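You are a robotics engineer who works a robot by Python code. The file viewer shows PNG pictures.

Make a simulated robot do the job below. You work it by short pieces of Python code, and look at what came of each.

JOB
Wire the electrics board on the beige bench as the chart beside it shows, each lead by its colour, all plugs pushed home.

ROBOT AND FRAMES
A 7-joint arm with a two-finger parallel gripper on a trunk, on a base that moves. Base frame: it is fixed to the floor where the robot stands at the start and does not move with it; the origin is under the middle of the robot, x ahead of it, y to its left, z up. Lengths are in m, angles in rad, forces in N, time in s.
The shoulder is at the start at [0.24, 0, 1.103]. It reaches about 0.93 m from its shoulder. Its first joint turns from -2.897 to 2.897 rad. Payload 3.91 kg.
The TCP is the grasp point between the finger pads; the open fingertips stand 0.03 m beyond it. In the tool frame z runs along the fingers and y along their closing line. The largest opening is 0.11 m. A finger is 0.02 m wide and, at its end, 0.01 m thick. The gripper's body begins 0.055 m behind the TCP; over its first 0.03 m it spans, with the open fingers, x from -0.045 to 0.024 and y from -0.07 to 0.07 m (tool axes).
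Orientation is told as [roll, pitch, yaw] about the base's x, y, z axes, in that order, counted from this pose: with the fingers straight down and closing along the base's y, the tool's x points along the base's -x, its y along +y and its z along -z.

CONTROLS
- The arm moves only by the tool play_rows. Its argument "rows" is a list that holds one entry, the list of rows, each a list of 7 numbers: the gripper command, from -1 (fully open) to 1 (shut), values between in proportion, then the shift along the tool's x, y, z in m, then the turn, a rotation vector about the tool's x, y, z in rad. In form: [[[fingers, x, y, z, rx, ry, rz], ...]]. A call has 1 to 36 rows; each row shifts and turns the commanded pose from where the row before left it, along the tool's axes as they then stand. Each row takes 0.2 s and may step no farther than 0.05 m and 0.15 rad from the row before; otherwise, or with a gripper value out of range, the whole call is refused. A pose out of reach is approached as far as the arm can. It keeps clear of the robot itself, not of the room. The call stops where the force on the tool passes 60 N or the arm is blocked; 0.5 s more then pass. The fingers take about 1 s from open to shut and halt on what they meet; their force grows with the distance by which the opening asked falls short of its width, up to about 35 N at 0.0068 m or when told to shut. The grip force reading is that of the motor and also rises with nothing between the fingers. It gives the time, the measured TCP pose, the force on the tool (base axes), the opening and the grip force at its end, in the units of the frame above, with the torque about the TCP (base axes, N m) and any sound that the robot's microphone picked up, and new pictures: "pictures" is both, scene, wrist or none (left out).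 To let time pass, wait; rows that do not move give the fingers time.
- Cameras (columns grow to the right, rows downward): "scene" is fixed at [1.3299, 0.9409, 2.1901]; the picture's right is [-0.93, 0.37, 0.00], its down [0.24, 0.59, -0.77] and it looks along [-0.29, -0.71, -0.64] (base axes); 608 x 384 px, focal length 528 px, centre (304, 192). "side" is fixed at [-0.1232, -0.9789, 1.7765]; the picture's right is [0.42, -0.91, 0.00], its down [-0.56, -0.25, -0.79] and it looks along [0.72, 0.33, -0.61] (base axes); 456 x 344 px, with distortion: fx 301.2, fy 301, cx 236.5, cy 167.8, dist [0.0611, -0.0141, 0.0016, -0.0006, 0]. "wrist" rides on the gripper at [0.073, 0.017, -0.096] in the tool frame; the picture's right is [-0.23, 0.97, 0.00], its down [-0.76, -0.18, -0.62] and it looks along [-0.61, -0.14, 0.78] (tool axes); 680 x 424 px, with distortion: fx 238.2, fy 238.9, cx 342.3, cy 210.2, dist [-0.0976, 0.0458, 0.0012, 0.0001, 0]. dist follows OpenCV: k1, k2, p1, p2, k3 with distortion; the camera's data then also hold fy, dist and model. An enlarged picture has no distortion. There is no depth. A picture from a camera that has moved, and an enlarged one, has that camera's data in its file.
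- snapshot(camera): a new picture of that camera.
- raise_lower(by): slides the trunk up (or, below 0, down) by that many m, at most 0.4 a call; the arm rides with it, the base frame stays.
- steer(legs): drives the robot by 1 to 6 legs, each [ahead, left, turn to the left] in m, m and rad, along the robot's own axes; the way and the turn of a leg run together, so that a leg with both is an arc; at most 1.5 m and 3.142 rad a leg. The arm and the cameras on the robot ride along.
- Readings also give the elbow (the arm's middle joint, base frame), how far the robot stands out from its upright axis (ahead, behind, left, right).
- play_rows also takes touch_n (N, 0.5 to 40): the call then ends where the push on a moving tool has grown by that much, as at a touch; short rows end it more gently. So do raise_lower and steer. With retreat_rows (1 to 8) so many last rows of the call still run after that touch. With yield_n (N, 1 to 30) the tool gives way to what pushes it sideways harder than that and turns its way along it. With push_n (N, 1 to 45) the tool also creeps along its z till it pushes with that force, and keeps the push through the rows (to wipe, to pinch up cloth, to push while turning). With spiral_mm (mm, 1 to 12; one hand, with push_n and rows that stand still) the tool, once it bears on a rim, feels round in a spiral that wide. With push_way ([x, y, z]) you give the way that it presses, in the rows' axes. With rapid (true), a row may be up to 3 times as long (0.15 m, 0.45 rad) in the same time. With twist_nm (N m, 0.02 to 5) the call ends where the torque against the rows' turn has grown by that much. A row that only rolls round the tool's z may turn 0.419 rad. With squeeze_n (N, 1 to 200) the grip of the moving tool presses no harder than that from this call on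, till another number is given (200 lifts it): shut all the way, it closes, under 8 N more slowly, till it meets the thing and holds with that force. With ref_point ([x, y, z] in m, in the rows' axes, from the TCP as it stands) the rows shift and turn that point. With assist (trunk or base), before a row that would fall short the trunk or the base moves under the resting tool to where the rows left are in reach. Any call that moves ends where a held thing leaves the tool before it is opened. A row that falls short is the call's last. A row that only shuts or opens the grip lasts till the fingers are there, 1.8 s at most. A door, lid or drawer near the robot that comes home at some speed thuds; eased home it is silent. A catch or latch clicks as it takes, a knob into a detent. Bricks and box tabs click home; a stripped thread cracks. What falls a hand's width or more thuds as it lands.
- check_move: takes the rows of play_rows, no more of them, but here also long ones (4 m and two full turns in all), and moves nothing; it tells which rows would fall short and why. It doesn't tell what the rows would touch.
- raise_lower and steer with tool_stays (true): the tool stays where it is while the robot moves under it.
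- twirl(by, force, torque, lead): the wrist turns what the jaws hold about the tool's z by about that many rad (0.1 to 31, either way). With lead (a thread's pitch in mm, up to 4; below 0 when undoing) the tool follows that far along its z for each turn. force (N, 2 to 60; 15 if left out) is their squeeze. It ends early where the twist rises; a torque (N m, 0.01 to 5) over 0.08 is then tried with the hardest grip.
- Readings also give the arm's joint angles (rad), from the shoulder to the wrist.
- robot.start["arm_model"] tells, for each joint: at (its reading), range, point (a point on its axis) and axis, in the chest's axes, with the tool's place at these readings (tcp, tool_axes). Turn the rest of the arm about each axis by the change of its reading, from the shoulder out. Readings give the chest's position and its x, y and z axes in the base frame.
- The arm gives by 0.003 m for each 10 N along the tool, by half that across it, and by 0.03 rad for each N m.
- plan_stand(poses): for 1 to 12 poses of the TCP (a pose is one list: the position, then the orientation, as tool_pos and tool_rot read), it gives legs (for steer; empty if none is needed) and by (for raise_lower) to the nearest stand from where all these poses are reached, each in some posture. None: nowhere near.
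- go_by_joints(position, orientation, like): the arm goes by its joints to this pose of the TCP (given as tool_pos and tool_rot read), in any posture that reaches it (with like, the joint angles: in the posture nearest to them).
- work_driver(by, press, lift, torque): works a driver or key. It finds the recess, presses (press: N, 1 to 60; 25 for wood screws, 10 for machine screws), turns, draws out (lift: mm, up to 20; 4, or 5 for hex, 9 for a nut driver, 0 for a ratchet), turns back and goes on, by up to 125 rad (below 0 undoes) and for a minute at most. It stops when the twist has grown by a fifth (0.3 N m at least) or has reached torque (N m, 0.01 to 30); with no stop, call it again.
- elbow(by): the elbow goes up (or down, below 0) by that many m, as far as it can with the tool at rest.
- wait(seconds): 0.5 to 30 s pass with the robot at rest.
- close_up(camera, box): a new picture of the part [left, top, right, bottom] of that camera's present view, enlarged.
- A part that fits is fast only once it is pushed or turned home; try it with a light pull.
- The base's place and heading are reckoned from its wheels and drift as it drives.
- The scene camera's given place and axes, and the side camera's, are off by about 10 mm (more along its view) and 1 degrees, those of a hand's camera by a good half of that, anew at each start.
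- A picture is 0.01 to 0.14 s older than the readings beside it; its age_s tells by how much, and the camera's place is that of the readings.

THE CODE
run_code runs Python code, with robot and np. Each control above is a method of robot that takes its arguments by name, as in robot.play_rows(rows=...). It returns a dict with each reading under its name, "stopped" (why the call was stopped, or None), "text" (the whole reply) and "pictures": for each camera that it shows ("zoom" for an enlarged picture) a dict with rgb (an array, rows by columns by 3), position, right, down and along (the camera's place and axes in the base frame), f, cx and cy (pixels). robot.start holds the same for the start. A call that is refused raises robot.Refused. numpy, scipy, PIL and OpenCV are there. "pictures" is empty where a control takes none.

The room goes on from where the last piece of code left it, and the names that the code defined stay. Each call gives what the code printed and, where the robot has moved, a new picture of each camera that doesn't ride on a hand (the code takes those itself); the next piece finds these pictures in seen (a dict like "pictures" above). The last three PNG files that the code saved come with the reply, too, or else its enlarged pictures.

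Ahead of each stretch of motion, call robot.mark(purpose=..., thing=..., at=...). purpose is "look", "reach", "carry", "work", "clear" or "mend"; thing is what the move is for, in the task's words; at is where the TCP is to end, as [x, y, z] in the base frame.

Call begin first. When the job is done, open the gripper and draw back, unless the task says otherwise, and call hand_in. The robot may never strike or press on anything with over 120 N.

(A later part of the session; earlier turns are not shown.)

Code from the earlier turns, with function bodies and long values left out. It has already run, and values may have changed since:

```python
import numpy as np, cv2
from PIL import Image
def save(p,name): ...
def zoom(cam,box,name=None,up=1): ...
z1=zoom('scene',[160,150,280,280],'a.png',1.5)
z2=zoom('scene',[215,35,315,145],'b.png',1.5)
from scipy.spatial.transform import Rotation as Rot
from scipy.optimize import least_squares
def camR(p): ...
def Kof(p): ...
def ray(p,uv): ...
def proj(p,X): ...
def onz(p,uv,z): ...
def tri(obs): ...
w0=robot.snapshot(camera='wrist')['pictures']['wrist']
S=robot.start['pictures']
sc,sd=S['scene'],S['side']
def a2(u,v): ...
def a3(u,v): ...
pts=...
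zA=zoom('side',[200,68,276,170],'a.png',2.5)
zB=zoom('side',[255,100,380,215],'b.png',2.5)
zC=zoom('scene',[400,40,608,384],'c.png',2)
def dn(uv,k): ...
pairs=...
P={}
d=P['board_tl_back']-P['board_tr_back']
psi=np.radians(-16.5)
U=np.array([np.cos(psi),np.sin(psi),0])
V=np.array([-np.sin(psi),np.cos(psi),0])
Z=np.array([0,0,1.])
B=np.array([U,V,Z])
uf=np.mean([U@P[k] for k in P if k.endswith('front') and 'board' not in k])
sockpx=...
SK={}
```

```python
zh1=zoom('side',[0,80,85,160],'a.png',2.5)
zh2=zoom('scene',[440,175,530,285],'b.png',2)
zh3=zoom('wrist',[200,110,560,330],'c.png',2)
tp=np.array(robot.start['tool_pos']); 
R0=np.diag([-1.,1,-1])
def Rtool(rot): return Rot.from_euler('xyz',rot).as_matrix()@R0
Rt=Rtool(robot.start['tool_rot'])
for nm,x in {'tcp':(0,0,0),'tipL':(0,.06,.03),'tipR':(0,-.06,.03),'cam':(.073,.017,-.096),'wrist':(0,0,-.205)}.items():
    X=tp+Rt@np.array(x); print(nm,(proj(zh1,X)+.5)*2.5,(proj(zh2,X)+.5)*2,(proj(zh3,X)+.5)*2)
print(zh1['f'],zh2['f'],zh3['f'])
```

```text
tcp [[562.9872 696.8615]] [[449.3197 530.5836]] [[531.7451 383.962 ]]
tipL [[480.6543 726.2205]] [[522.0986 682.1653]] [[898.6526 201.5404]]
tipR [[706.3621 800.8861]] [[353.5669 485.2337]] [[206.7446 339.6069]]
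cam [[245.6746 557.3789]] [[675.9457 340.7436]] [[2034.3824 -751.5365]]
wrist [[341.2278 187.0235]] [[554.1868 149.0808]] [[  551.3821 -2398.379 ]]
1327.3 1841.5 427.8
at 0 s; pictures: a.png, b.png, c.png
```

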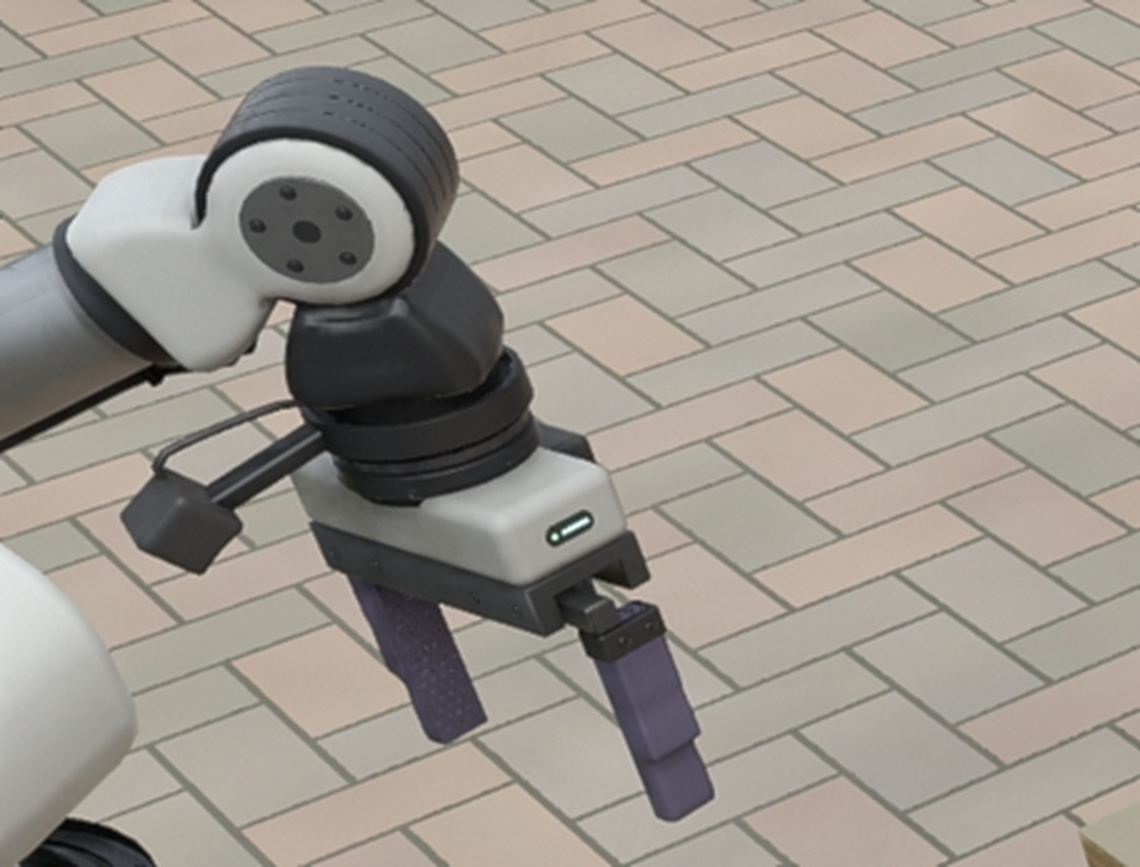

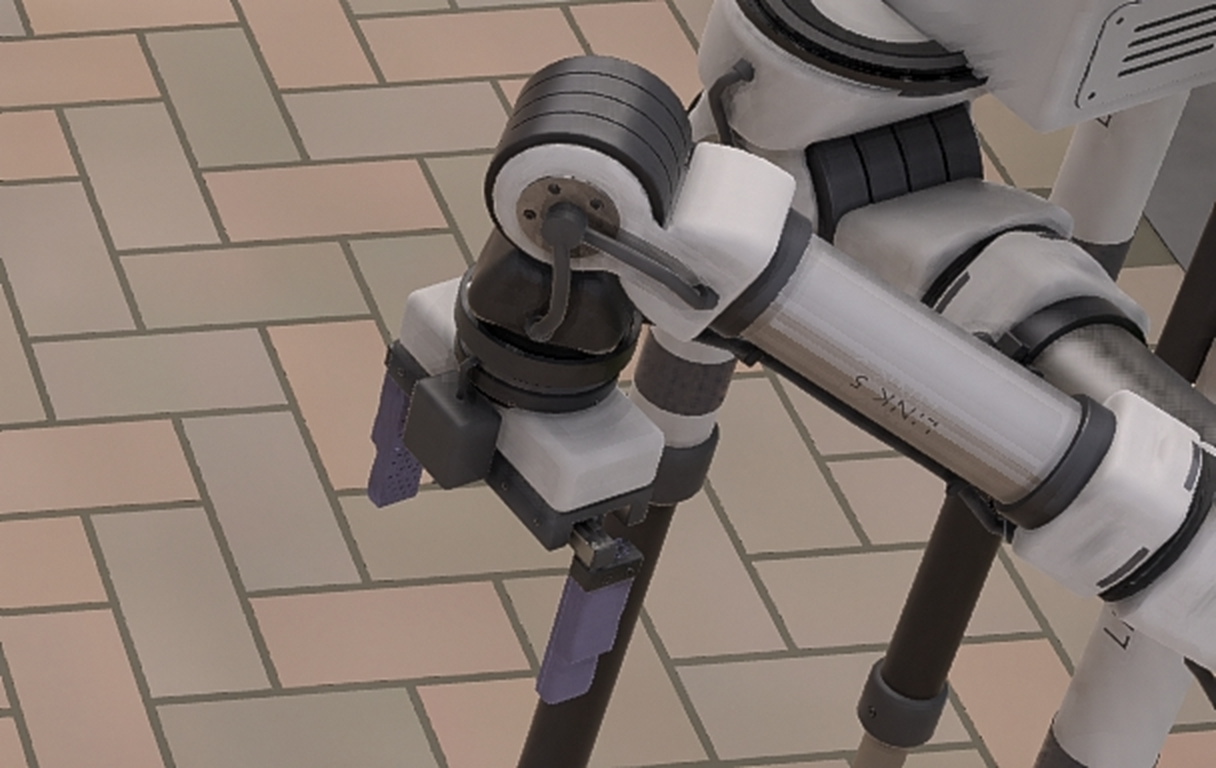

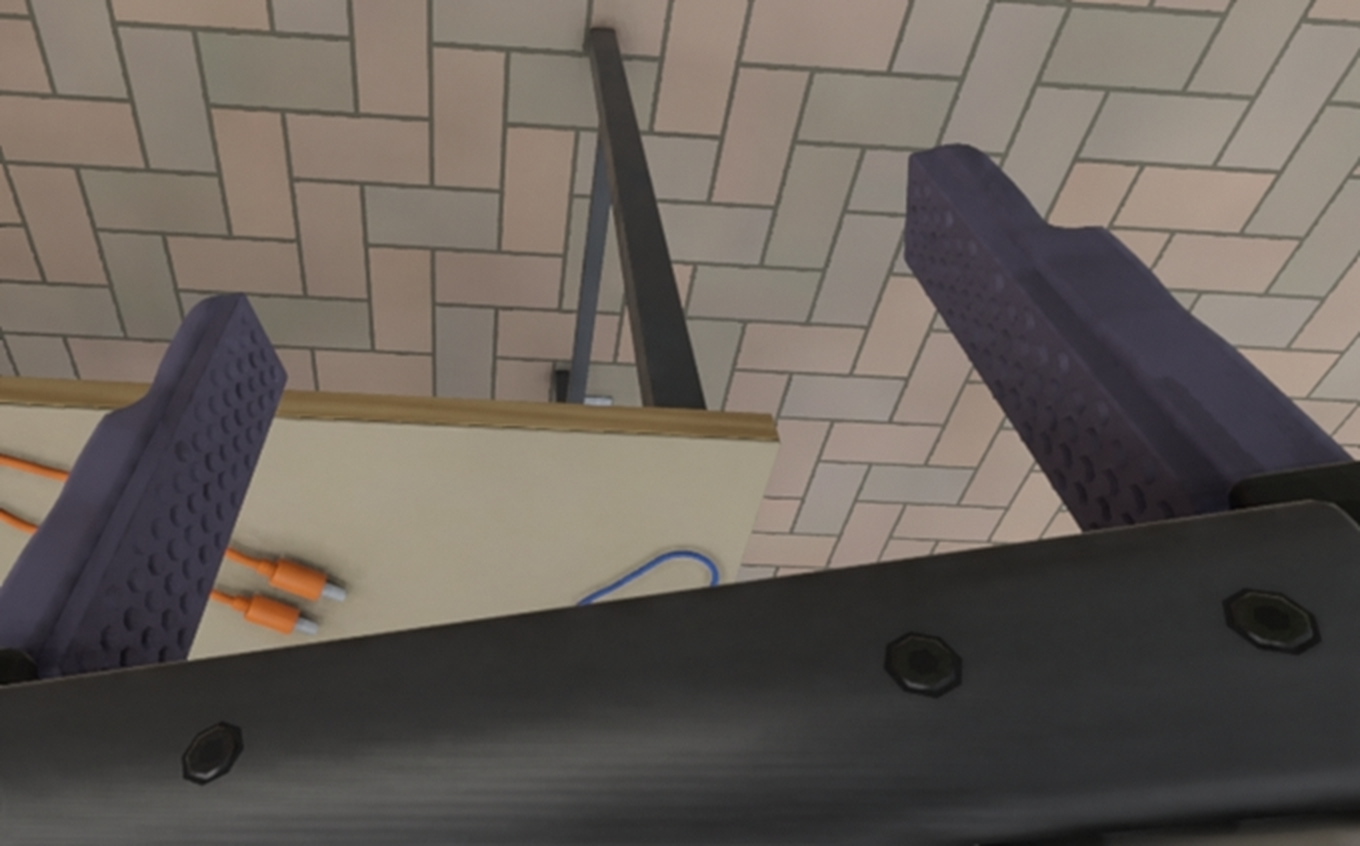

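```python
AM=robot.start['arm_model']
qa=np.array(AM['at']);qr=np.array(AM['range']);AP=np.array(AM['point']);AX=np.array(AM['axis']);AX/=np.linalg.norm(AX,axis=1,keepdims=True)
TA=np.array(AM['tool_axes']).T; TC=np.array(AM['tcp'])
def rodr(ax,t):
    K=np.array([[0,-ax[2],ax[1]],[ax[2],0,-ax[0]],[-ax[1],ax[0],0]]);return np.eye(3)+np.sin(t)*K+(1-np.cos(t))*K@K
def fk(q):
    R=np.eye(3);t=np.zeros(3);ps=[];axs=[]
    for i in range(7):
        ps.append(R@AP[i]+t);axs.append(R@AX[i])
        Ri=rodr(AX[i],q[i]-qa[i]); t=R@(AP[i]-Ri@AP[i])+t; R=R@Ri
    return R@TC+t,R@TA,np.array(ps),np.array(axs)
def Rz(a): return rodr(np.array([0,0,1.]),a)
def ik(p,R,q0,it=60):
    q=np.array(q0,float)
    for k in range(it):
        pp,RR,ps,axs=fk(q)
        e=np.r_[p-pp,0.3*Rot.from_matrix(R@RR.T).as_rotvec()]
        if np.linalg.norm(e)<2e-4: break
        J=np.r_[np.cross(axs,pp-ps).T,0.3*axs.T]
        for _ in range(3):
            dq=J.T@np.linalg.solve(J@J.T+1e-4*np.eye(6),e)
            bad=((q<=qr[:,0]+1e-6)&(dq<0))|((q>=qr[:,1]-1e-6)&(dq>0))
            if not bad.any(): break
            J[:,bad]=0
        q=np.clip(q+dq*min(1,0.3/max(1e-9,abs(dq).max())),qr[:,0],qr[:,1])
    return q,np.linalg.norm(e)
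TH=np.radians(55)
def Rplug(phi,th=TH):
    a=np.array([np.cos(phi),np.sin(phi),0]); z=a*np.sin(th)-Z*np.cos(th); x=a*np.cos(th)+Z*np.sin(th)
    return np.array([x,np.cross(z,x),z]).T
def ctool(h,th=TH):
    s=0.5*h*(1/np.tan(th)-np.tan(th))
    return np.array([-.01,0,.03])+h*np.array([np.sin(th),0,-np.cos(th)])+s*np.array([np.cos(th),0,np.sin(th)])
def rot_of(R): return Rot.from_matrix(R@R0.T).as_euler('xyz')
print(ctool(.006))
def bench_pose(u,v,z,deg,h=.006):
    R=Rplug(psi+np.radians(deg)); return B.T@np.array([u,v,z])-R@ctool(h),R
tg={'white':(1.017,-.307,.848,95),'green':(.913,-.2,.848,-3),'red':(.746,-.484,.85,88),'pink':(.938,-.668,.848,-85),
'orange':(.829,.126,.85,55),'brown':(.95,-.07,.85,-90),'grey':(1.05,.05,.848,-50),'blue':(.93,.27,.848,-40)}
for k in ['F5','F1','HEATER','FAN','FRIDGE','LOAD','SOLAR','CHARGER','ROOF']:
    s=B@SK[k]; tg[k]=(s[0]-.017,s[1],s[2],0)
rng=np.random.default_rng(0)
def sols(p,R,stand,zs,n=25):
    u,v,hd=stand; Rb=Rz(psi+hd); c=B.T@np.array([u,v,0])+Rb@np.array([.14,0,0])+Z*zs
    out=[]
    for i in range(n):
        q,e=ik(Rb.T@(p-c),Rb.T@R,rng.uniform(qr[:,0],qr[:,1]),40)
        if e<1e-3:
            el=B@(Rb@fk(q)[2][3]+c); m=np.min(np.r_[q-qr[:,0],qr[:,1]-q]); out.append((m,q,el))
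    return sorted(out,key=lambda x:-x[0])
for k,t in tg.items():
    p,R=bench_pose(*t); s=sols(p,R,(.25,-.33,0),1.15)
    s=[x for x in s if x[2][2]>0.98]
    print(k,len(s))
    for x in s[:3]: print('    ',round(x[0],2),np.round(x[1],2),np.round(x[2],2))
r=robot.check_move(rows=[[[0,0,0,0,0,0,-3.0]]]); print(r)
```

```text
[-0.0063  0.      0.0248]
white 4
     0.74 [ 1.04  1.21 -1.6   1.43 -0.97  1.27 -1.44] [ 0.69 -0.6   1.02]
     0.03 [ 0.7   1.88 -2.52  1.43 -2.83 -1.01  0.92] [ 0.77 -0.54  1.23]
     0.0 [-0.37  1.58  2.02  1.43 -1.24 -2.01  0.44] [ 0.84 -0.23  1.14]
green 9
     0.15 [-1.91  1.15  2.02  2.41 -0.36 -0.82  2.37] [ 0.41 -0.02  0.99]
     0.15 [ 0.84  1.19 -2.02  2.41  0.03 -1.7  -1.5 ] [ 0.73 -0.55  1.  ]
     0.15 [ 0.45  1.79 -2.28  2.41  0.36 -1.55 -0.79] [ 0.82 -0.46  1.21]
red 7
     0.57 [ 1.91  1.52 -1.98  1.99 -0.77  1.24 -1.77] [ 0.4  -0.68  1.12]
     0.56 [ 1.93  1.45 -1.93  1.99  2.31 -1.29  1.42] [ 0.39 -0.67  1.09]
     0.16 [0.1  1.76 2.17 1.99 1.26 1.84 2.77] [ 0.84 -0.39  1.2 ]
pink 10
     0.5 [-0.51  1.64  2.06  1.86  0.95  0.16  0.77] [ 0.82 -0.18  1.16]
     0.49 [-0.5   1.65  2.08  1.86  0.88  0.15  0.83] [ 0.82 -0.18  1.16]
     0.38 [-0.56  1.53  1.97  1.86 -1.86 -0.27 -2.62] [ 0.81 -0.17  1.12]
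orange 3
     0.46 [-1.91  1.59  2.05  2.11 -0.24 -1.04  1.4 ] [0.4  0.02 1.14]
     0.46 [ 0.24  1.15 -1.81  2.11  0.24 -1.09 -1.97] [ 0.81 -0.38  1.  ]
     0.35 [-1.78  1.81  2.21  2.11 -0.24 -0.98  1.11] [0.45 0.02 1.21]
brown 9
     0.35 [-1.3   1.32  1.64  1.04 -2.31 -1.66 -1.28] [ 0.62 -0.    1.06]
     0.3 [-1.17  1.65  2.26  1.04  0.19  1.48  2.17] [ 0.65 -0.01  1.16]
     0.25 [-1.3   1.19  1.41  1.04 -2.1  -1.76 -1.36] [ 0.61 -0.01  1.02]
grey 12
     0.64 [-1.21  1.26  1.41  0.68  0.91  1.36  1.6 ] [ 0.64 -0.02  1.05]
     0.64 [-1.21  1.37  1.72  0.68  0.58  1.29  1.68] [ 0.65 -0.01  1.07]
     0.63 [-1.21  1.24  1.35  0.68  0.98  1.38  1.58] [ 0.64 -0.02  1.04]
blue 0
F5 8
     0.57 [-0.17  1.41  1.71  1.64 -0.43 -1.44  1.51] [ 0.85 -0.31  1.09]
     0.54 [-0.11  1.62  1.91  1.64 -0.6  -1.33  1.31] [ 0.85 -0.32  1.16]
     0.41 [-0.06  1.74  2.04  1.64  2.45  1.25 -1.93] [ 0.85 -0.34  1.19]
F1 10
     0.16 [-0.74  1.67  1.94  2.03  2.7   1.12 -1.74] [ 0.78 -0.11  1.17]
     0.08 [-0.47  2.08  2.34  2.03 -0.47 -0.9   0.89] [ 0.79 -0.21  1.31]
     0.05 [-0.44  2.11  2.38  2.03 -0.47 -0.88  0.85] [ 0.79 -0.21  1.31]
HEATER 11
     0.52 [ 1.12  1.16 -0.7   1.74 -2.2   1.48  0.15] [ 0.66 -0.63  1.03]
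     0.4 [ 0.97  1.06 -0.5   1.74 -2.33  1.61  0.04] [ 0.69 -0.59  1.  ]
     0.21 [ 1.38  1.5  -1.14  1.74  1.26 -1.1  -2.79] [ 0.59 -0.68  1.14]
FAN 11
     0.54 [ 1.07  1.32 -0.98  1.98 -2.24  1.47  0.64] [ 0.69 -0.63  1.08]
     0.46 [ 1.02  1.26 -0.92  1.98  0.85 -1.53 -2.55] [ 0.7  -0.61  1.06]
     0.28 [ 0.83  1.08 -0.68  1.98  0.68 -1.7  -2.72] [ 0.73 -0.56  1.  ]
FRIDGE 8
     0.11 [-0.11  2.05  1.99  1.71  2.16  1.19 -1.85] [ 0.82 -0.33  1.3 ]
     0.11 [-0.16  1.32  1.3   1.71  2.75  1.67 -1.28] [ 0.84 -0.31  1.07]
     0.08 [ 1.4   2.09 -2.03  1.71  1.71 -0.15 -2.74] [ 0.58 -0.64  1.31]
LOAD 9
     0.52 [ 0.64  1.64 -1.92  1.99  0.46 -1.2  -1.4 ] [ 0.8  -0.52  1.16]
     0.27 [-1.33  1.38  1.74  1.99  2.6   0.83 -1.02] [0.61 0.   1.07]
     0.15 [ 0.67  1.54 -1.85  1.99 -2.71  1.24  1.64] [ 0.79 -0.53  1.13]
SOLAR 15
     0.58 [ 0.15  1.45 -1.74  1.63  0.47 -1.43 -1.48] [ 0.85 -0.35  1.1 ]
     0.44 [-1.41  1.73  2.01  1.63  2.07  0.21 -0.73] [0.58 0.02 1.19]
     0.4 [ 0.07  1.72 -2.01  1.63 -2.46  1.27  1.9 ] [ 0.85 -0.32  1.19]
CHARGER 13
     0.64 [-1.25  1.48  1.12  1.93  2.06  1.24 -0.63] [0.63 0.   1.13]
     0.33 [ 0.65  1.84 -1.37  1.93  0.96 -1.42 -1.79] [ 0.79 -0.51  1.25]
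     0.31 [ 0.65  1.85 -1.38  1.93 -2.17  1.41  1.36] [ 0.78 -0.51  1.26]
ROOF 18
     0.58 [-1.17  1.2   0.72  1.65  2.12  1.43 -0.08] [ 0.65 -0.02  1.05]
     0.54 [-1.13  1.17  0.66  1.65  2.16  1.47 -0.05] [ 0.66 -0.03  1.04]
     0.43 [-1.01  1.1   0.49  1.65  2.28  1.57  0.03] [ 0.68 -0.06  1.01]
{'stopped': None, 'text': 'every row is in reach', 'every row is in reach': '', 'pictures': {}}
at 0 s; pictures: scene, side
```

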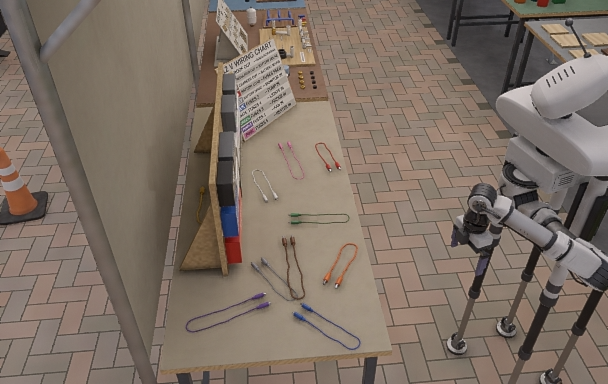

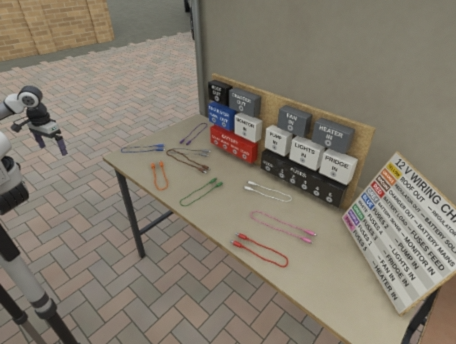

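```python
def ikopt(p,R,q0,it=40,zmin=None):
    q,e=ik(p,R,q0)
    if e>1e-3: return q,-e
    mid=qr.mean(1);hw=(qr[:,1]-qr[:,0])/2
    def cost(q):
        m=np.minimum(q-qr[:,0],qr[:,1]-q); c=np.sum(np.exp(-m/0.15))
        if zmin is not None: c+=np.exp(-(fk(q)[2][3][2]-zmin)/0.03)
        return c
    st=0.25;c=cost(q)
    for k in range(it):
        pp,RR,ps,axs=fk(q);J=np.r_[np.cross(axs,pp-ps).T,axs.T];n=np.linalg.svd(J)[2][-1]
        best=None
        for s in (st,-st):
            q2,e2=ik(p,R,np.clip(q+s*n,qr[:,0],qr[:,1]),10)
            if e2<1e-3 and cost(q2)<c: c=cost(q2);best=q2
        if best is None:
            st/=2
            if st<0.04: break
        else: q=best
    return q,np.min(np.minimum(q-qr[:,0],qr[:,1]-q))
tgA={'white':(1.017,-.307,.848,95),'white2':(.977,-.323,.848,100),'green':(.913,-.2,.848,-3),'red':(.746,-.484,.85,88),'pink':(.938,-.668,.848,-85)}
for k in ['F5','F3','LIGHTS','HEATER','FRIDGE','FEED','LOAD']:
    s=B@SK[k]; tgA[k]=(s[0]-.017,s[1],s[2],0)
seed=np.array([-.4,1.7,2.0,1.6,-.8,-1.3,.8])
def evalstand(stand,tgs,zs=1.16,seed=seed,verbose=False):
    u,v,hd=stand; Rb=Rz(psi+hd); c=B.T@np.array([u,v,0])+Rb@np.array([.14,0,0])+Z*zs;o={}
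    for k,t in tgs.items():
        p,R=bench_pose(*t); q,m=ikopt(Rb.T@(p-c),Rb.T@R,seed,zmin=0.97-zs); o[k]=round(float(m),2)
        if verbose: print(k,round(m,2),np.round(q,2),np.round(B@(Rb@fk(q)[2][3]+c),2))
    return o
for u in (.12,.2,.27):
    for v in (-.4,-.5,-.6,-.7):
        print(u,v,evalstand((u,v,0),tgA))
```

```text
0.12 -0.4 {'white': 0.27, 'white2': 0.21, 'green': 0.59, 'red': 0.22, 'pink': 0.68, 'F5': 0.7, 'F3': 0.71, 'LIGHTS': 0.7, 'HEATER': 0.6, 'FRIDGE': 0.67, 'FEED': 0.69, 'LOAD': 0.65}
0.12 -0.5 {'white': 0.33, 'white2': 0.26, 'green': 0.55, 'red': 0.21, 'pink': 0.68, 'F5': 0.72, 'F3': 0.7, 'LIGHTS': 0.68, 'HEATER': 0.61, 'FRIDGE': 0.68, 'FEED': 0.67, 'LOAD': 0.71}
0.12 -0.6 {'white': 0.43, 'white2': 0.33, 'green': 0.68, 'red': 0.22, 'pink': 0.7, 'F5': 0.71, 'F3': 0.7, 'LIGHTS': 0.66, 'HEATER': 0.61, 'FRIDGE': 0.67, 'FEED': 0.51, 'LOAD': 0.73}
0.12 -0.7 {'white': -0.0, 'white2': 0.44, 'green': 0.72, 'red': 0.24, 'pink': 0.71, 'F5': 0.71, 'F3': 0.68, 'LIGHTS': 0.51, 'HEATER': 0.52, 'FRIDGE': 0.67, 'FEED': 0.73, 'LOAD': -0.03}
0.2 -0.4 {'white': 0.23, 'white2': 0.23, 'green': 0.39, 'red': 0.26, 'pink': 0.66, 'F5': 0.7, 'F3': 0.68, 'LIGHTS': 0.67, 'HEATER': 0.49, 'FRIDGE': 0.6, 'FEED': 0.7, 'LOAD': 0.66}
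0.2 -0.5 {'white': 0.3, 'white2': 0.26, 'green': 0.53, 'red': 0.22, 'pink': 0.64, 'F5': 0.69, 'F3': 0.7, 'LIGHTS': 0.63, 'HEATER': 0.57, 'FRIDGE': 0.65, 'FEED': 0.7, 'LOAD': 0.54}
0.2 -0.6 {'white': 0.34, 'white2': 0.29, 'green': 0.66, 'red': 0.22, 'pink': 0.66, 'F5': 0.71, 'F3': 0.71, 'LIGHTS': 0.66, 'HEATER': 0.62, 'FRIDGE': 0.64, 'FEED': 0.63, 'LOAD': 0.72}
0.2 -0.7 {'white': 0.43, 'white2': 0.37, 'green': 0.69, 'red': 0.23, 'pink': 0.66, 'F5': 0.69, 'F3': 0.7, 'LIGHTS': 0.59, 'HEATER': 0.61, 'FRIDGE': 0.64, 'FEED': 0.72, 'LOAD': 0.7}
0.27 -0.4 {'white': 0.23, 'white2': 0.22, 'green': 0.24, 'red': 0.26, 'pink': 0.59, 'F5': 0.6, 'F3': 0.53, 'LIGHTS': 0.44, 'HEATER': 0.42, 'FRIDGE': 0.48, 'FEED': 0.47, 'LOAD': 0.62}
0.27 -0.5 {'white': 0.27, 'white2': 0.25, 'green': 0.46, 'red': 0.19, 'pink': 0.56, 'F5': 0.55, 'F3': 0.46, 'LIGHTS': 0.39, 'HEATER': 0.5, 'FRIDGE': 0.48, 'FEED': 0.55, 'LOAD': 0.56}
0.27 -0.6 {'white': 0.3, 'white2': 0.27, 'green': 0.63, 'red': 0.07, 'pink': 0.61, 'F5': 0.47, 'F3': 0.47, 'LIGHTS': 0.42, 'HEATER': 0.46, 'FRIDGE': 0.4, 'FEED': 0.64, 'LOAD': 0.7}
0.27 -0.7 {'white': 0.38, 'white2': 0.33, 'green': 0.68, 'red': 0.05, 'pink': 0.63, 'F5': 0.46, 'F3': 0.56, 'LIGHTS': 0.54, 'HEATER': 0.5, 'FRIDGE': 0.4, 'FEED': 0.39, 'LOAD': 0.72}
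at 0 s; pictures: none, as the robot has not moved
```

```python
LAST=robot.start
def upd(r):
    global LAST
    if 'tool_pos' in r: LAST=r
    return r
def cur(): return np.array(LAST['tool_pos']),Rtool(LAST['tool_rot'])
def brief(r):
    p=np.array(r['tool_pos']);R=Rtool(r['tool_rot'])
    print('stopped:',r['stopped'],'| t',r['t'],'tcp',p,'bench',B@p,'rot',np.array(r['tool_rot']),'F',B@np.array(r['contact_force']),'T',np.array(r['torque']),'gap',r['finger_gap'],'gf',r['gripper_force'])
    print('   q',np.round(r['joint angles'],2),'elbow',B@np.array(r['elbow']),'chest z',r['chest position'][2])
    known=('t:','tool_pos','tool_rot','contact_force','torque','finger_gap','gripper_force','joint angles','elbow','trunk travel','robot x','stands out','chest')
    for l in r['text'].split('\n'):
        if not l.startswith(known): print('   >>',l)
def leg_to(u,v,hd):
    x,y,h=LAST['robot x, y, heading']; g=B.T@np.array([u,v,0]); d=Rz(-h)@(g-np.array([x,y,0])); t=(psi+hd-h+np.pi)%(2*np.pi)-np.pi
    if abs(t)<1e-6: return [d[0],d[1],0]
    Vm=np.array([[np.sin(t),-(1-np.cos(t))],[1-np.cos(t),np.sin(t)]])/t
    a=np.linalg.solve(Vm,d[:2]); return [float(a[0]),float(a[1]),float(t)]
leg=leg_to(.16,-.58,0);print(leg)
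robot.mark(purpose='reach',thing='white lead',at=[0.89,-0.58,0.87])
r=upd(robot.steer(legs=[leg]));brief(r);print(r['robot x, y, heading'])
r=upd(robot.raise_lower(by=0.05));brief(r)
def wpic():
    return robot.snapshot(camera='wrist')['pictures']['wrist']
w1=wpic(); Image.fromarray(w1['rgb']).resize((1360,848),Image.LANCZOS).save('a.png')
```

```text
[0.07486517291090952, -0.5961763978936258, -0.28997932657906444]
stopped: None | t 5.1 tcp [ 0.5185 -0.6125  1.0942] bench [ 0.6711 -0.44    1.0942] rot [ 0.001  0.001 -0.281] F [0.135  0.2486 0.    ] T [-0.03  0.    0.04] gap 0.1102 gf 0.1
   q [-1.55  1.65  0.98  2.29  1.1   1.95  2.29] elbow [ 0.4299 -0.2136  1.1512] chest z 1.1025
[-0.0107, -0.5933, -0.288]
stopped: None | t 6.2 tcp [ 0.5187 -0.6122  1.1421] bench [ 0.6712 -0.4397  1.1421] rot [ 0.001  0.001 -0.281] F [0.2308 0.277  0.1   ] T [ 0.02  0.   -0.01] gap 0.1102 gf 0.0
   q [-1.55  1.65  0.98  2.28  1.1   1.95  2.29] elbow [ 0.4313 -0.2135  1.1998] chest z 1.151
at 6 s; pictures: scene, side, a.png
```

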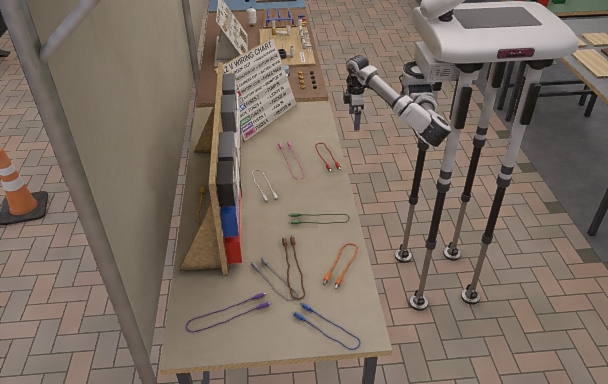

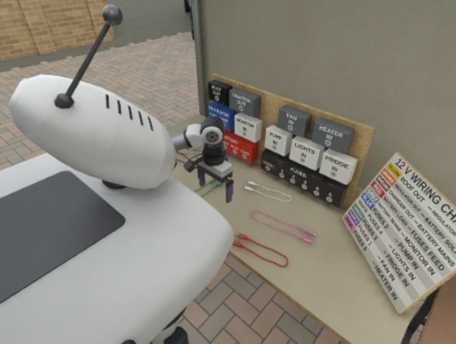

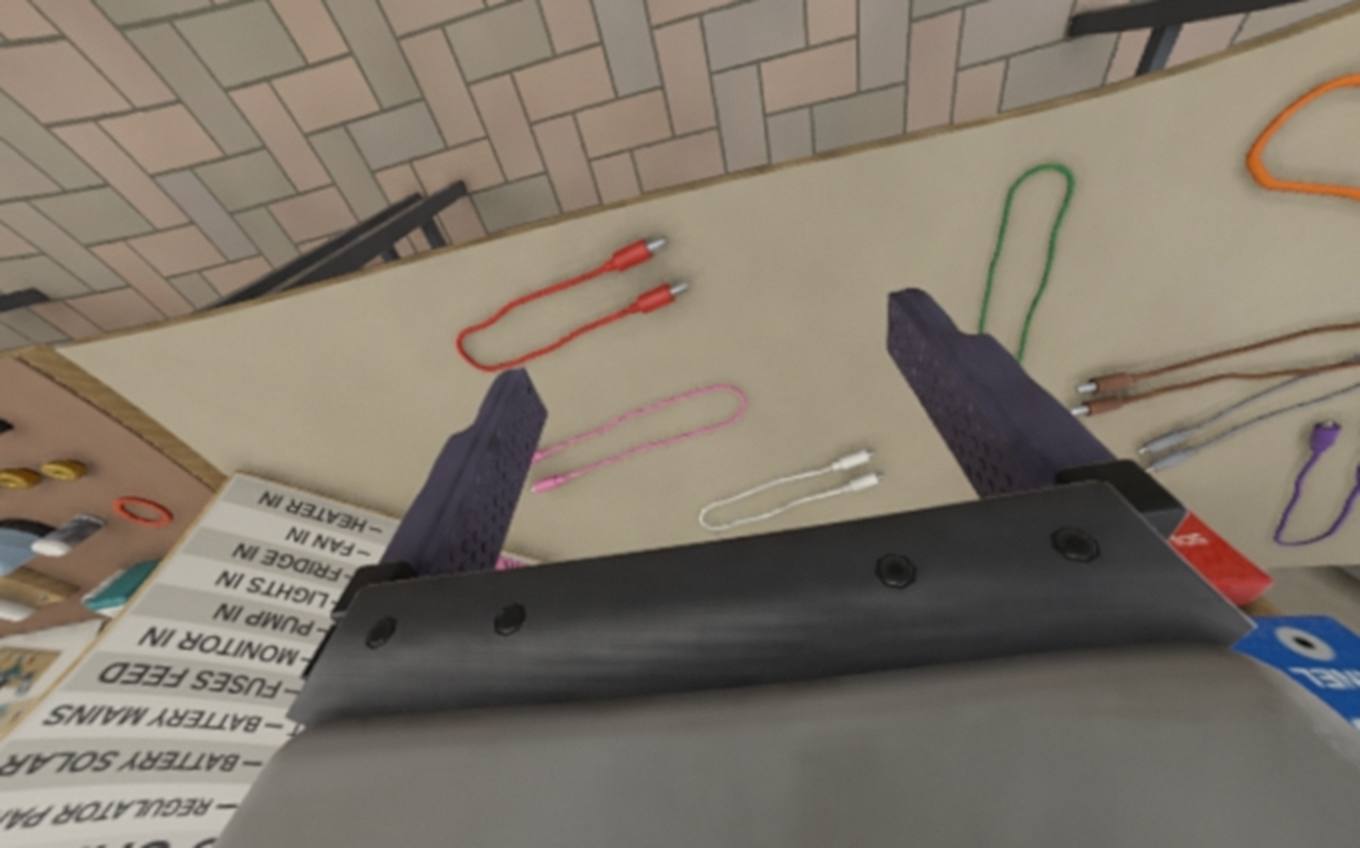

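```python
import time,pickle
VIEWS=[]
STAND=1
def view(tag=''):
    r=robot.snapshot(camera='wrist'); w=r['pictures']['wrist']
    tiles=[]
    for y0 in (0,131,262):
        for x0 in (0,210,420):
            tiles.append(robot.close_up(camera='wrist',box=[x0,y0,x0+260,y0+162])['pictures']['zoom'])
    p,R=cur()
    v=dict(tag=tag,full=w,tiles=tiles,p=p,R=R,stand=STAND,gap=LAST['finger_gap'],q=np.array(LAST['joint angles']),id=len(VIEWS))
    VIEWS.append(v); return v
t0=time.time(); v0=view('A start'); print(time.time()-t0)
for t in v0['tiles']: print(t['f'],t['cx'],t['cy'],t['rgb'].shape,t['along'])
p,R=cur(); w=v0['full']
print(R.T@(w['position']-p)); print(R.T@camR(w))
p0=np.array(robot.start['tool_pos']);print(Rt.T@(w0['position']-p0)); print(Rt.T@camR(w0))
fL=zoom('wrist',[215,175,295,225]); fR=zoom('wrist',[430,135,510,185])
Image.fromarray(np.hstack([fL['rgb'],fR['rgb']])).save('a.png')
for f,s in ((fL,-1),(fR,1)):
    print(f['f'],proj(f,[p+R@np.array(x) for x in [(.01,s*.0551,.03),(-.01,s*.0551,.03),(.01,s*.0651,.03),(.01,s*.0551,.0),(-.01,s*.0551,.0)]]))
```

```text
11.318209171295166
582.2 861.6 542.5 (423, 680, 3) [ 0.5416 -0.3063 -0.7828]
581.1 346.0 541.1 (423, 680, 3) [ 0.5416 -0.3063 -0.7828]
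583.0 -172.2 542.9 (423, 680, 3) [ 0.5416 -0.3063 -0.7828]
591.8 870.5 207.8 (423, 680, 3) [ 0.5416 -0.3063 -0.7828]
601.3 346.2 207.3 (423, 680, 3) [ 0.5416 -0.3063 -0.7828]
592.2 -180.8 207.8 (423, 680, 3) [ 0.5416 -0.3063 -0.7828]
583.0 861.7 -125.1 (423, 680, 3) [ 0.5416 -0.3063 -0.7828]
586.8 345.8 -127.8 (423, 680, 3) [ 0.5416 -0.3063 -0.7828]
584.2 -172.7 -125.9 (423, 680, 3) [ 0.5416 -0.3063 -0.7828]
[ 0.0721  0.0168 -0.0953]
[[-0.2294 -0.7616 -0.6061]
 [ 0.9733 -0.1778 -0.1449]
 [ 0.0025 -0.6232  0.782 ]]
[ 0.073   0.0175 -0.0956]
[[-0.2252 -0.7628 -0.6062]
 [ 0.9743 -0.1755 -0.141 ]
 [ 0.0012 -0.6224  0.7828]]
1941.5 [[331.2189  58.3543]
 [443.9163 263.603 ]
 [210.3577  84.1035]
 [189.1859 308.6491]
 [334.2851 527.1196]]
1869.1 [[ 47.6977  80.7359]
 [ 44.4694 326.9069]
 [197.4802  48.825 ]
 [210.3154 289.6303]
 [189.8528 563.1092]]
at 6 s; pictures: a.png
```

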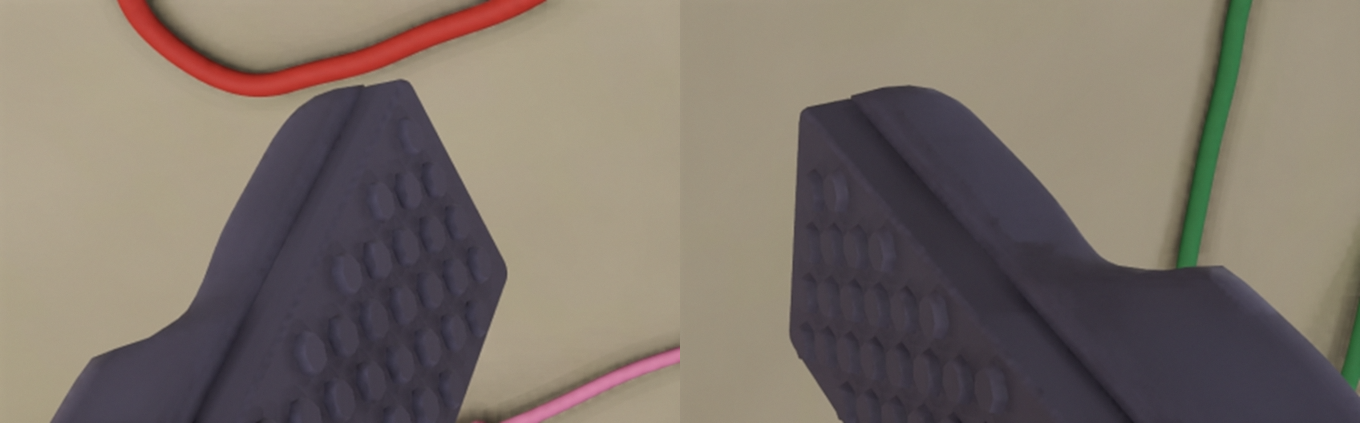

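```python
def nrm(p,uv): 
    uv=np.array(uv,float).reshape(-1,2); return (uv-[p['cx'],p['cy']])/p['f']
# nominal mount (mean of readings)
CT0=np.array([0.0728,0.0172,-0.0956]); 
_r=np.array([-0.2262,0.9741,0.]);_a=np.array([-0.6062,-0.1415,0.7826]);_a/=np.linalg.norm(_a);_r-=_a*(_a@_r);_r/=np.linalg.norm(_r)
CR0=np.array([_r,np.cross(_a,_r),_a]).T
FING=[(nrm(fL,(406,77))[0],(1,-1)),(nrm(fL,(509,272))[0],(-1,-1)),(nrm(fR,(121,107))[0],(1,1)),(nrm(fR,(109,340))[0],(-1,1))]
def fing_res(cal,hw=.0095):
    Rc=CR0@Rot.from_rotvec(cal[3:6]).as_matrix(); tc=CT0+CR0@cal[:3]; o=[]
    for n,(sx,sy) in FING:
        c=Rc.T@(np.array([sx*hw,sy*.0551,.03])-tc); o+=list(c[:2]/c[2]-n)
    return np.array(o)
s=least_squares(lambda x:np.r_[fing_res(x,x[6])/.002,x[:3]/.004,x[3:6]/.006,(x[6]-.01)/.001],np.r_[np.zeros(6),.01])
CAL=s.x[:6];print(s.x,fing_res(CAL,s.x[6]))
def campose(v,cal=None):
    cal=CAL if cal is None else cal
    w=v['full']; R=camR(w); u_,_,vt=np.linalg.svd(R); R=u_@vt
    t=w['position']+R@cal[:3]; R=R@Rot.from_rotvec(cal[3:6]).as_matrix()
    if 'adj' in v:
        t=t+v['adj'][:3]; R=Rot.from_rotvec(v['adj'][3:]).as_matrix()@R
    return t,R
def sample(v,X,pose=None):
    t,R=pose if pose else campose(v); c=(X-t)@R; z=np.maximum(c[...,2],1e-6); nx=c[...,0]/z; ny=c[...,1]/z
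    out=np.zeros(X.shape[:2]+(3,),np.uint8); best=np.zeros(X.shape[:2])
    for T in v['tiles']:
        h,w=T['rgb'].shape[:2]; px=nx*T['f']+T['cx']; py=ny*T['f']+T['cy']
        m=np.minimum(np.minimum(px,w-1-px),np.minimum(py,h-1-py)); m=np.where(m>1,m+1000*(T['f']>800)*(m>3),0); m[c[...,2]<=0]=0
        sel=m>best
        if sel.any():
            im=cv2.remap(T['rgb'],np.clip(px,-5,2000).astype(np.float32),np.clip(py,-5,2000).astype(np.float32),cv2.INTER_CUBIC); out[sel]=im[sel]; best[sel]=m[sel]
    return out
def topview(v,u0,u1,v0_,v1,z,res=0.0005,grid=0.05,pose=None):
    us=np.arange(u1,u0,-res);vs=np.arange(v1,v0_,-res)
    X=us[:,None,None]*U+vs[None,:,None]*V+z*Z
    im=sample(v,X,pose)
    if grid:
        for g in np.arange(np.ceil(u0/grid)*grid,u1,grid):
            y=int(round((u1-g)/res)); cv2.line(im,(0,y),(12,y),(0,0,255),1); cv2.putText(im,f'{g:.2f}',(14,y+4),0,.4,(0,0,255),1)
            for h in np.arange(np.ceil(v0_/grid)*grid,v1,grid):
                x=int(round((v1-h)/res)); cv2.drawMarker(im,(x,y),(0,0,255),cv2.MARKER_CROSS,5,1)
        for h in np.arange(np.ceil(v0_/grid)*grid,v1,grid):
            x=int(round((v1-h)/res)); cv2.putText(im,f'{h:.2f}',(x-20,12),0,.4,(0,0,255),1)
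    return im
def show(im,name='a.png'): Image.fromarray(im).save(name)
show(topview(v0,.65,1.1,-.78,-.1,.848,res=.0006))
```

```text
[-0.0058 -0.0006  0.     -0.0004 -0.0016 -0.0012  0.0096] [ 0.0003 -0.0001 -0.0004  0.0002 -0.0007 -0.0002  0.0006  0.0001]
at 6 s; pictures: a.png
```

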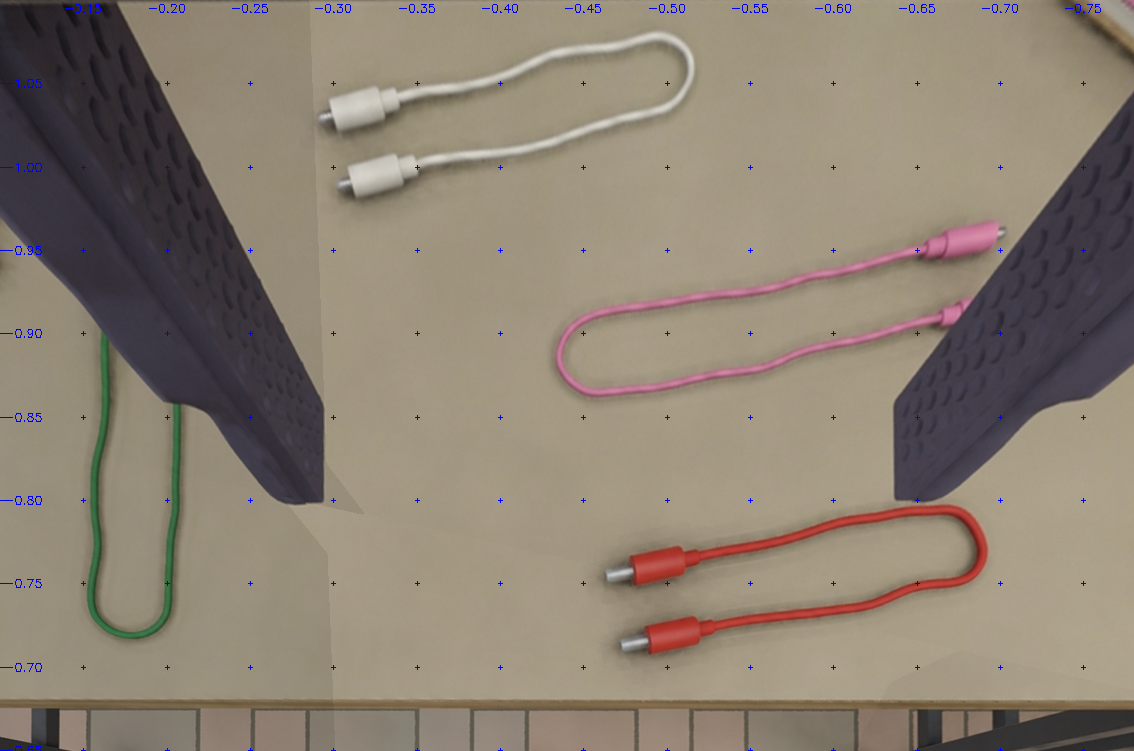

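```python
def chest():
    return np.array(LAST['chest position']),np.array(LAST['chest axes']).T
def fkw(q):
    c,Rc=chest(); p,R,ps,axs=fk(q); return c+Rc@p,Rc@R,ps@Rc.T+c
def ikw(p,R,seed,opt=True):
    c,Rc=chest()
    return ikopt(Rc.T@(p-c),Rc.T@R,seed,zmin=0.99-c[2]) if opt else ik(Rc.T@(p-c),Rc.T@R,seed)
print(fkw(np.array(LAST['joint angles']))[0],cur()[0])
# body width from the wrist picture
t,R=campose(v0); p,Rt_=cur()
for uv in [(1105,481),(358,589),(1252,626),(290,718)]:
    d=ray(dict(w1,right=R[:,0],down=R[:,1],along=R[:,2]),a2(*uv))[0]; o=Rt_.T@(t-p); d=Rt_.T@d
    print(uv,o+d*(-.055-o[2])/d[2],o+d*(.024-o[0])/d[0])
pt,Rg=bench_pose(.985,-.335,.94,85,.007)
qt,m=ikw(pt,Rg,seed);print(qt,m)
q0=np.array(LAST['joint angles'])
for s in np.linspace(0,1,11):
    p,R,ps=fkw(q0+s*(qt-q0)); print(round(s,1),B@p,B@R[:,2],B@ps[3],B@ps[5])
```

```text
[ 0.5198 -0.6123  1.1422] [ 0.5187 -0.6122  1.1421]
(1105, 481) [ 0.0219  0.0528 -0.055 ] [ 0.024   0.0511 -0.0566]
(358, 589) [ 0.0216 -0.0548 -0.055 ] [ 0.024  -0.0518 -0.0568]
(1252, 626) [-0.0214  0.087  -0.055 ] [ 0.024   0.0509 -0.074 ]
(290, 718) [-0.0233 -0.1085 -0.055 ] [ 0.024  -0.0502 -0.0744]
[-0.7334  1.8066  2.0504  1.4772 -1.0829 -1.6996  0.9101] 0.30750377511892046
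0.0 [ 0.6723 -0.4394  1.1422] [-0.     -0.0004 -1.    ] [ 0.4317 -0.2139  1.1984] [ 0.6724 -0.4393  1.3472]
0.1 [ 0.7112 -0.5288  1.143 ] [-0.0263 -0.4227 -0.9059] [ 0.4625 -0.2187  1.2008] [ 0.7166 -0.4421  1.3287]
0.2 [ 0.7561 -0.6031  1.1711] [-0.0127 -0.7544 -0.6562] [ 0.4925 -0.226   1.203 ] [ 0.7588 -0.4484  1.3056]
0.3 [ 0.821  -0.648   1.2072] [ 0.1135 -0.9303 -0.3487] [ 0.5214 -0.2357  1.2051] [ 0.7977 -0.4572  1.2786]
0.4 [ 0.9062 -0.658   1.2273] [ 0.3569 -0.9282 -0.1051] [ 0.5489 -0.2476  1.2071] [ 0.833  -0.4677  1.2488]
0.5 [ 0.9973 -0.6347  1.2142] [ 0.6489 -0.7607 -0.0152] [ 0.575  -0.2616  1.209 ] [ 0.8642 -0.4788  1.2172]
0.6 [ 1.0719 -0.5847  1.1652] [ 0.8804 -0.4642 -0.0973] [ 0.5995 -0.2775  1.2109] [ 0.8914 -0.4896  1.1852]
0.7 [ 1.1099 -0.5181  1.0936] [ 0.9514 -0.0918 -0.2938] [ 0.6222 -0.2951  1.2128] [ 0.9148 -0.4994  1.1538]
0.8 [ 1.1022 -0.4478  1.0217] [ 0.8151  0.2913 -0.5008] [ 0.6432 -0.3141  1.2148] [ 0.9351 -0.5076  1.1244]
0.9 [ 1.0542 -0.3879  0.972 ] [ 0.4945  0.6144 -0.6148] [ 0.6622 -0.3345  1.2169] [ 0.9529 -0.514   1.0981]
1.0 [ 0.9836 -0.3512  0.9584] [ 0.0714  0.816  -0.5736] [ 0.6793 -0.356   1.2191] [ 0.969  -0.5185  1.0759]
at 6 s; pictures: none, as the robot has not moved
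```

```python
pt,Rg=bench_pose(.90,-.42,1.02,30,.007)
qt,m=ikw(pt,Rg,seed);print(qt,m)
p0_=cur()[0]
for s in np.linspace(0,1,11):
    p,R,ps=fkw(q0+s*(qt-q0)); d=(pt-p0_)/np.linalg.norm(pt-p0_)
    print(round(s,1),B@p,B@R[:,2],B@ps[3],B@ps[5],round(np.linalg.norm(np.cross(p-p0_,d)),3))
```

```text
[-1.3299  1.5955  1.5658  2.3299 -0.6322 -1.5214  1.589 ] 0.2356933597241535
0.0 [ 0.6723 -0.4394  1.1422] [-0.     -0.0004 -1.    ] [ 0.4317 -0.2139  1.1984] [ 0.6724 -0.4393  1.3472] 0.001
0.1 [ 0.6909 -0.5202  1.1389] [ 0.0298 -0.3675 -0.9295] [ 0.4406 -0.2144  1.1948] [ 0.6848 -0.4448  1.3295] 0.082
0.2 [ 0.707  -0.5911  1.1621] [ 0.0529 -0.6834 -0.7281] [ 0.4495 -0.2152  1.1911] [ 0.6962 -0.4509  1.3113] 0.156
0.3 [ 0.7306 -0.64    1.2023] [ 0.1188 -0.8896 -0.4409] [ 0.4582 -0.2162  1.1873] [ 0.7062 -0.4576  1.2926] 0.217
0.4 [ 0.7679 -0.6606  1.2444] [ 0.2575 -0.9556 -0.1428] [ 0.4668 -0.2175  1.1835] [ 0.7151 -0.4646  1.2736] 0.26
0.5 [ 0.8179 -0.6528  1.2717] [ 0.4648 -0.8814  0.0842] [ 0.4753 -0.2189  1.1797] [ 0.7226 -0.4721  1.2544] 0.282
0.6 [ 0.8723 -0.6217  1.2711] [ 0.6996 -0.6923  0.1767] [ 0.4836 -0.2206  1.1758] [ 0.7289 -0.4798  1.2348] 0.277
0.7 [ 0.9176 -0.5756  1.2381] [ 0.8965 -0.4288  0.1117] [ 0.4917 -0.2225  1.1719] [ 0.7338 -0.4878  1.2152] 0.242
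0.8 [ 0.9398 -0.5233  1.1781] [ 0.9873 -0.1343 -0.0848] [ 0.4997 -0.2245  1.1679] [ 0.7374 -0.4959  1.1954] 0.177
0.9 [ 0.9295 -0.4724  1.1052] [ 0.9264  0.1538 -0.3438] [ 0.5075 -0.2268  1.1639] [ 0.7396 -0.504   1.1757] 0.091
1.0 [ 0.8859 -0.4281  1.0384] [ 0.7094  0.4096 -0.5736] [ 0.5152 -0.2292  1.16  ] [ 0.7405 -0.5122  1.1559] 0.0
at 6 s; pictures: none, as the robot has not moved
```

```python
from scipy.interpolate import BSpline
def params_of(p,R,ref=None):
    # contact-point parameters in the bench frame: u,v,z,heading(deg),tilt(deg)
    y=R[:,1]; hd=np.degrees(np.arctan2(y[0],-y[1])-psi); 
    if ref is not None: hd=ref+(hd-ref+180)%360-180
    a=np.array([np.cos(np.radians(hd)+psi),np.sin(np.radians(hd)+psi),0])
    th=np.degrees(np.arctan2(R[:,2]@a,-R[2,2]))
    return np.r_[B@(p+R@CC),hd,th]
CC=ctool(.007)
def pose_of(w):
    R=Rplug(psi+np.radians(w[3]),np.radians(w[4])); return B.T@np.array(w[:3])-R@CC,R
def to_rows(start,poses,grips):
    p,R=start;rows=[]
    for (p2,R2),g in zip(poses,grips):
        rows.append([float(g)]+list(map(float,R.T@(p2-p)))+list(map(float,Rot.from_matrix(R.T@R2).as_rotvec())));p,R=p2,R2
    return rows
def gcmd(gap): return float(np.clip(1-gap/.055,-1,1))
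GRIP=-1.0
def plan(ctrl,ref=None,vmax=.04,wmax=.13,g1=None,start=None,endv=.25,startv=.3,gspan=(0,.6),acc=.3):
    start=start or cur(); w0_=params_of(*start,ref=ctrl[0][3] if ref is None else ref)
    C=np.array([w0_]+[list(c)+[55]*(5-len(c)) for c in ctrl],float);k=min(3,len(C)-1)
    kn=np.r_[np.zeros(k),np.linspace(0,1,len(C)-k+1),np.ones(k)];sp=BSpline(kn,C,k)
    ss=np.linspace(0,1,400);W=sp(ss);PS=[pose_of(w) for w in W]
    # blend away the start's small roll
    dR=Rot.from_matrix(start[1]@PS[0][1].T).as_rotvec();dp=start[0]-PS[0][0]
    def at(s):
        p,R=pose_of(sp(s)); return p+dp*(1-s),Rot.from_rotvec(dR*(1-s)).as_matrix()@R
    Pp=np.array([x[0] for x in PS]);RR=Rot.from_matrix(np.array([x[1] for x in PS]))
    dl=np.maximum(np.linalg.norm(np.diff(Pp,axis=0),axis=1)/vmax,(RR[:-1].inv()*RR[1:]).magnitude()/wmax)+1e-9
    L=np.r_[0,np.cumsum(dl)];mid=(L[1:]+L[:-1])/2
    vel=np.minimum(1,np.minimum(np.sqrt(startv**2+2*acc*mid),np.sqrt(endv**2+2*acc*(L[-1]-mid))))
    T=np.r_[0,np.cumsum(dl/vel)];n=max(1,int(np.ceil(T[-1])))
    si=np.interp(np.arange(1,n+1)*T[-1]/n,T,ss);poses=[at(s) for s in si]
    g1=GRIP if g1 is None else g1
    fr=np.clip((np.arange(1,n+1)/n-gspan[0])/(gspan[1]-gspan[0]),0,1)
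    return dict(rows=to_rows(start,poses,GRIP+(g1-GRIP)*fr),poses=poses,g=g1,W=sp(si))
def simq(poses,q=None):
    q=np.array(LAST['joint angles']) if q is None else q; out=[]
    for p,R in poses:
        q,e=ikw(p,R,q,opt=False); out.append(np.r_[q,e])
    return np.array(out)
pl=plan([(.76,-.48,1.06,-120,20),(.84,-.56,.98,-60,55),(.90,-.48,.98,-10,55),(.93,-.40,1.0,30,55)],ref=-180,g1=gcmd(.034))
print(len(pl['rows']));print(np.round(np.c_[pl['W'],simq(pl['poses'])],2)[::2])
print(robot.check_move(rows=[pl['rows']])['text'])
```

```text
32
[[   0.68   -0.44    1.12 -176.49    1.1    -1.54    1.66    1.      2.27    1.09    1.94    2.23    0.  ]
 [   0.7    -0.45    1.1  -164.72    5.19   -1.49    1.71    1.09    2.22    1.07    1.9     2.04    0.  ]
 [   0.72   -0.46    1.09 -151.09   10.19   -1.44    1.74    1.19    2.14    1.04    1.84    1.83    0.  ]
 [   0.74   -0.47    1.08 -137.56   15.43   -1.4     1.74    1.27    2.07    1.      1.77    1.63    0.  ]
 [   0.75   -0.48    1.06 -124.12   20.92   -1.38    1.72    1.33    2.01    0.96    1.69    1.46    0.  ]
 [   0.77   -0.49    1.05 -110.76   26.59   -1.39    1.69    1.37    1.98    0.94    1.58    1.29    0.  ]
 [   0.79   -0.5     1.03  -97.45   32.38   -1.41    1.64    1.41    1.98    0.93    1.44    1.13    0.  ]
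 [   0.81   -0.51    1.02  -84.11   38.11   -1.46    1.59    1.45    2.01    0.96    1.27    0.96    0.  ]
 [   0.82   -0.52    1.01  -70.62   43.45   -1.51    1.56    1.49    2.08    1.03    1.07    0.79    0.  ]
 [   0.84   -0.52    1.    -56.82   47.94   -1.57    1.56    1.56    2.16    1.17    0.84    0.56    0.  ]
 [   0.86   -0.51    0.99  -42.68   51.2    -1.59    1.65    1.65    2.24    1.4     0.58    0.2     0.  ]
 [   0.88   -0.5     0.99  -28.32   53.25   -1.58    1.73    1.72    2.3     1.92    0.47   -0.46    0.  ]
 [   0.89   -0.48    0.99  -13.84   54.35   -1.56    1.58    1.66    2.34    2.29    0.74   -0.85    0.  ]
 [   0.91   -0.46    0.99    0.66   54.83   -1.5     1.5     1.62    2.34    2.47    1.01   -1.09    0.  ]
 [   0.92   -0.43    0.99   15.17   54.98   -1.42    1.48    1.6     2.3     2.56    1.26   -1.28    0.  ]
 [   0.93   -0.41    1.     27.1    55.     -1.34    1.48    1.57    2.24    2.59    1.44   -1.41    0.  ]]
every row is in reach
at 6 s; pictures: scene, side
```

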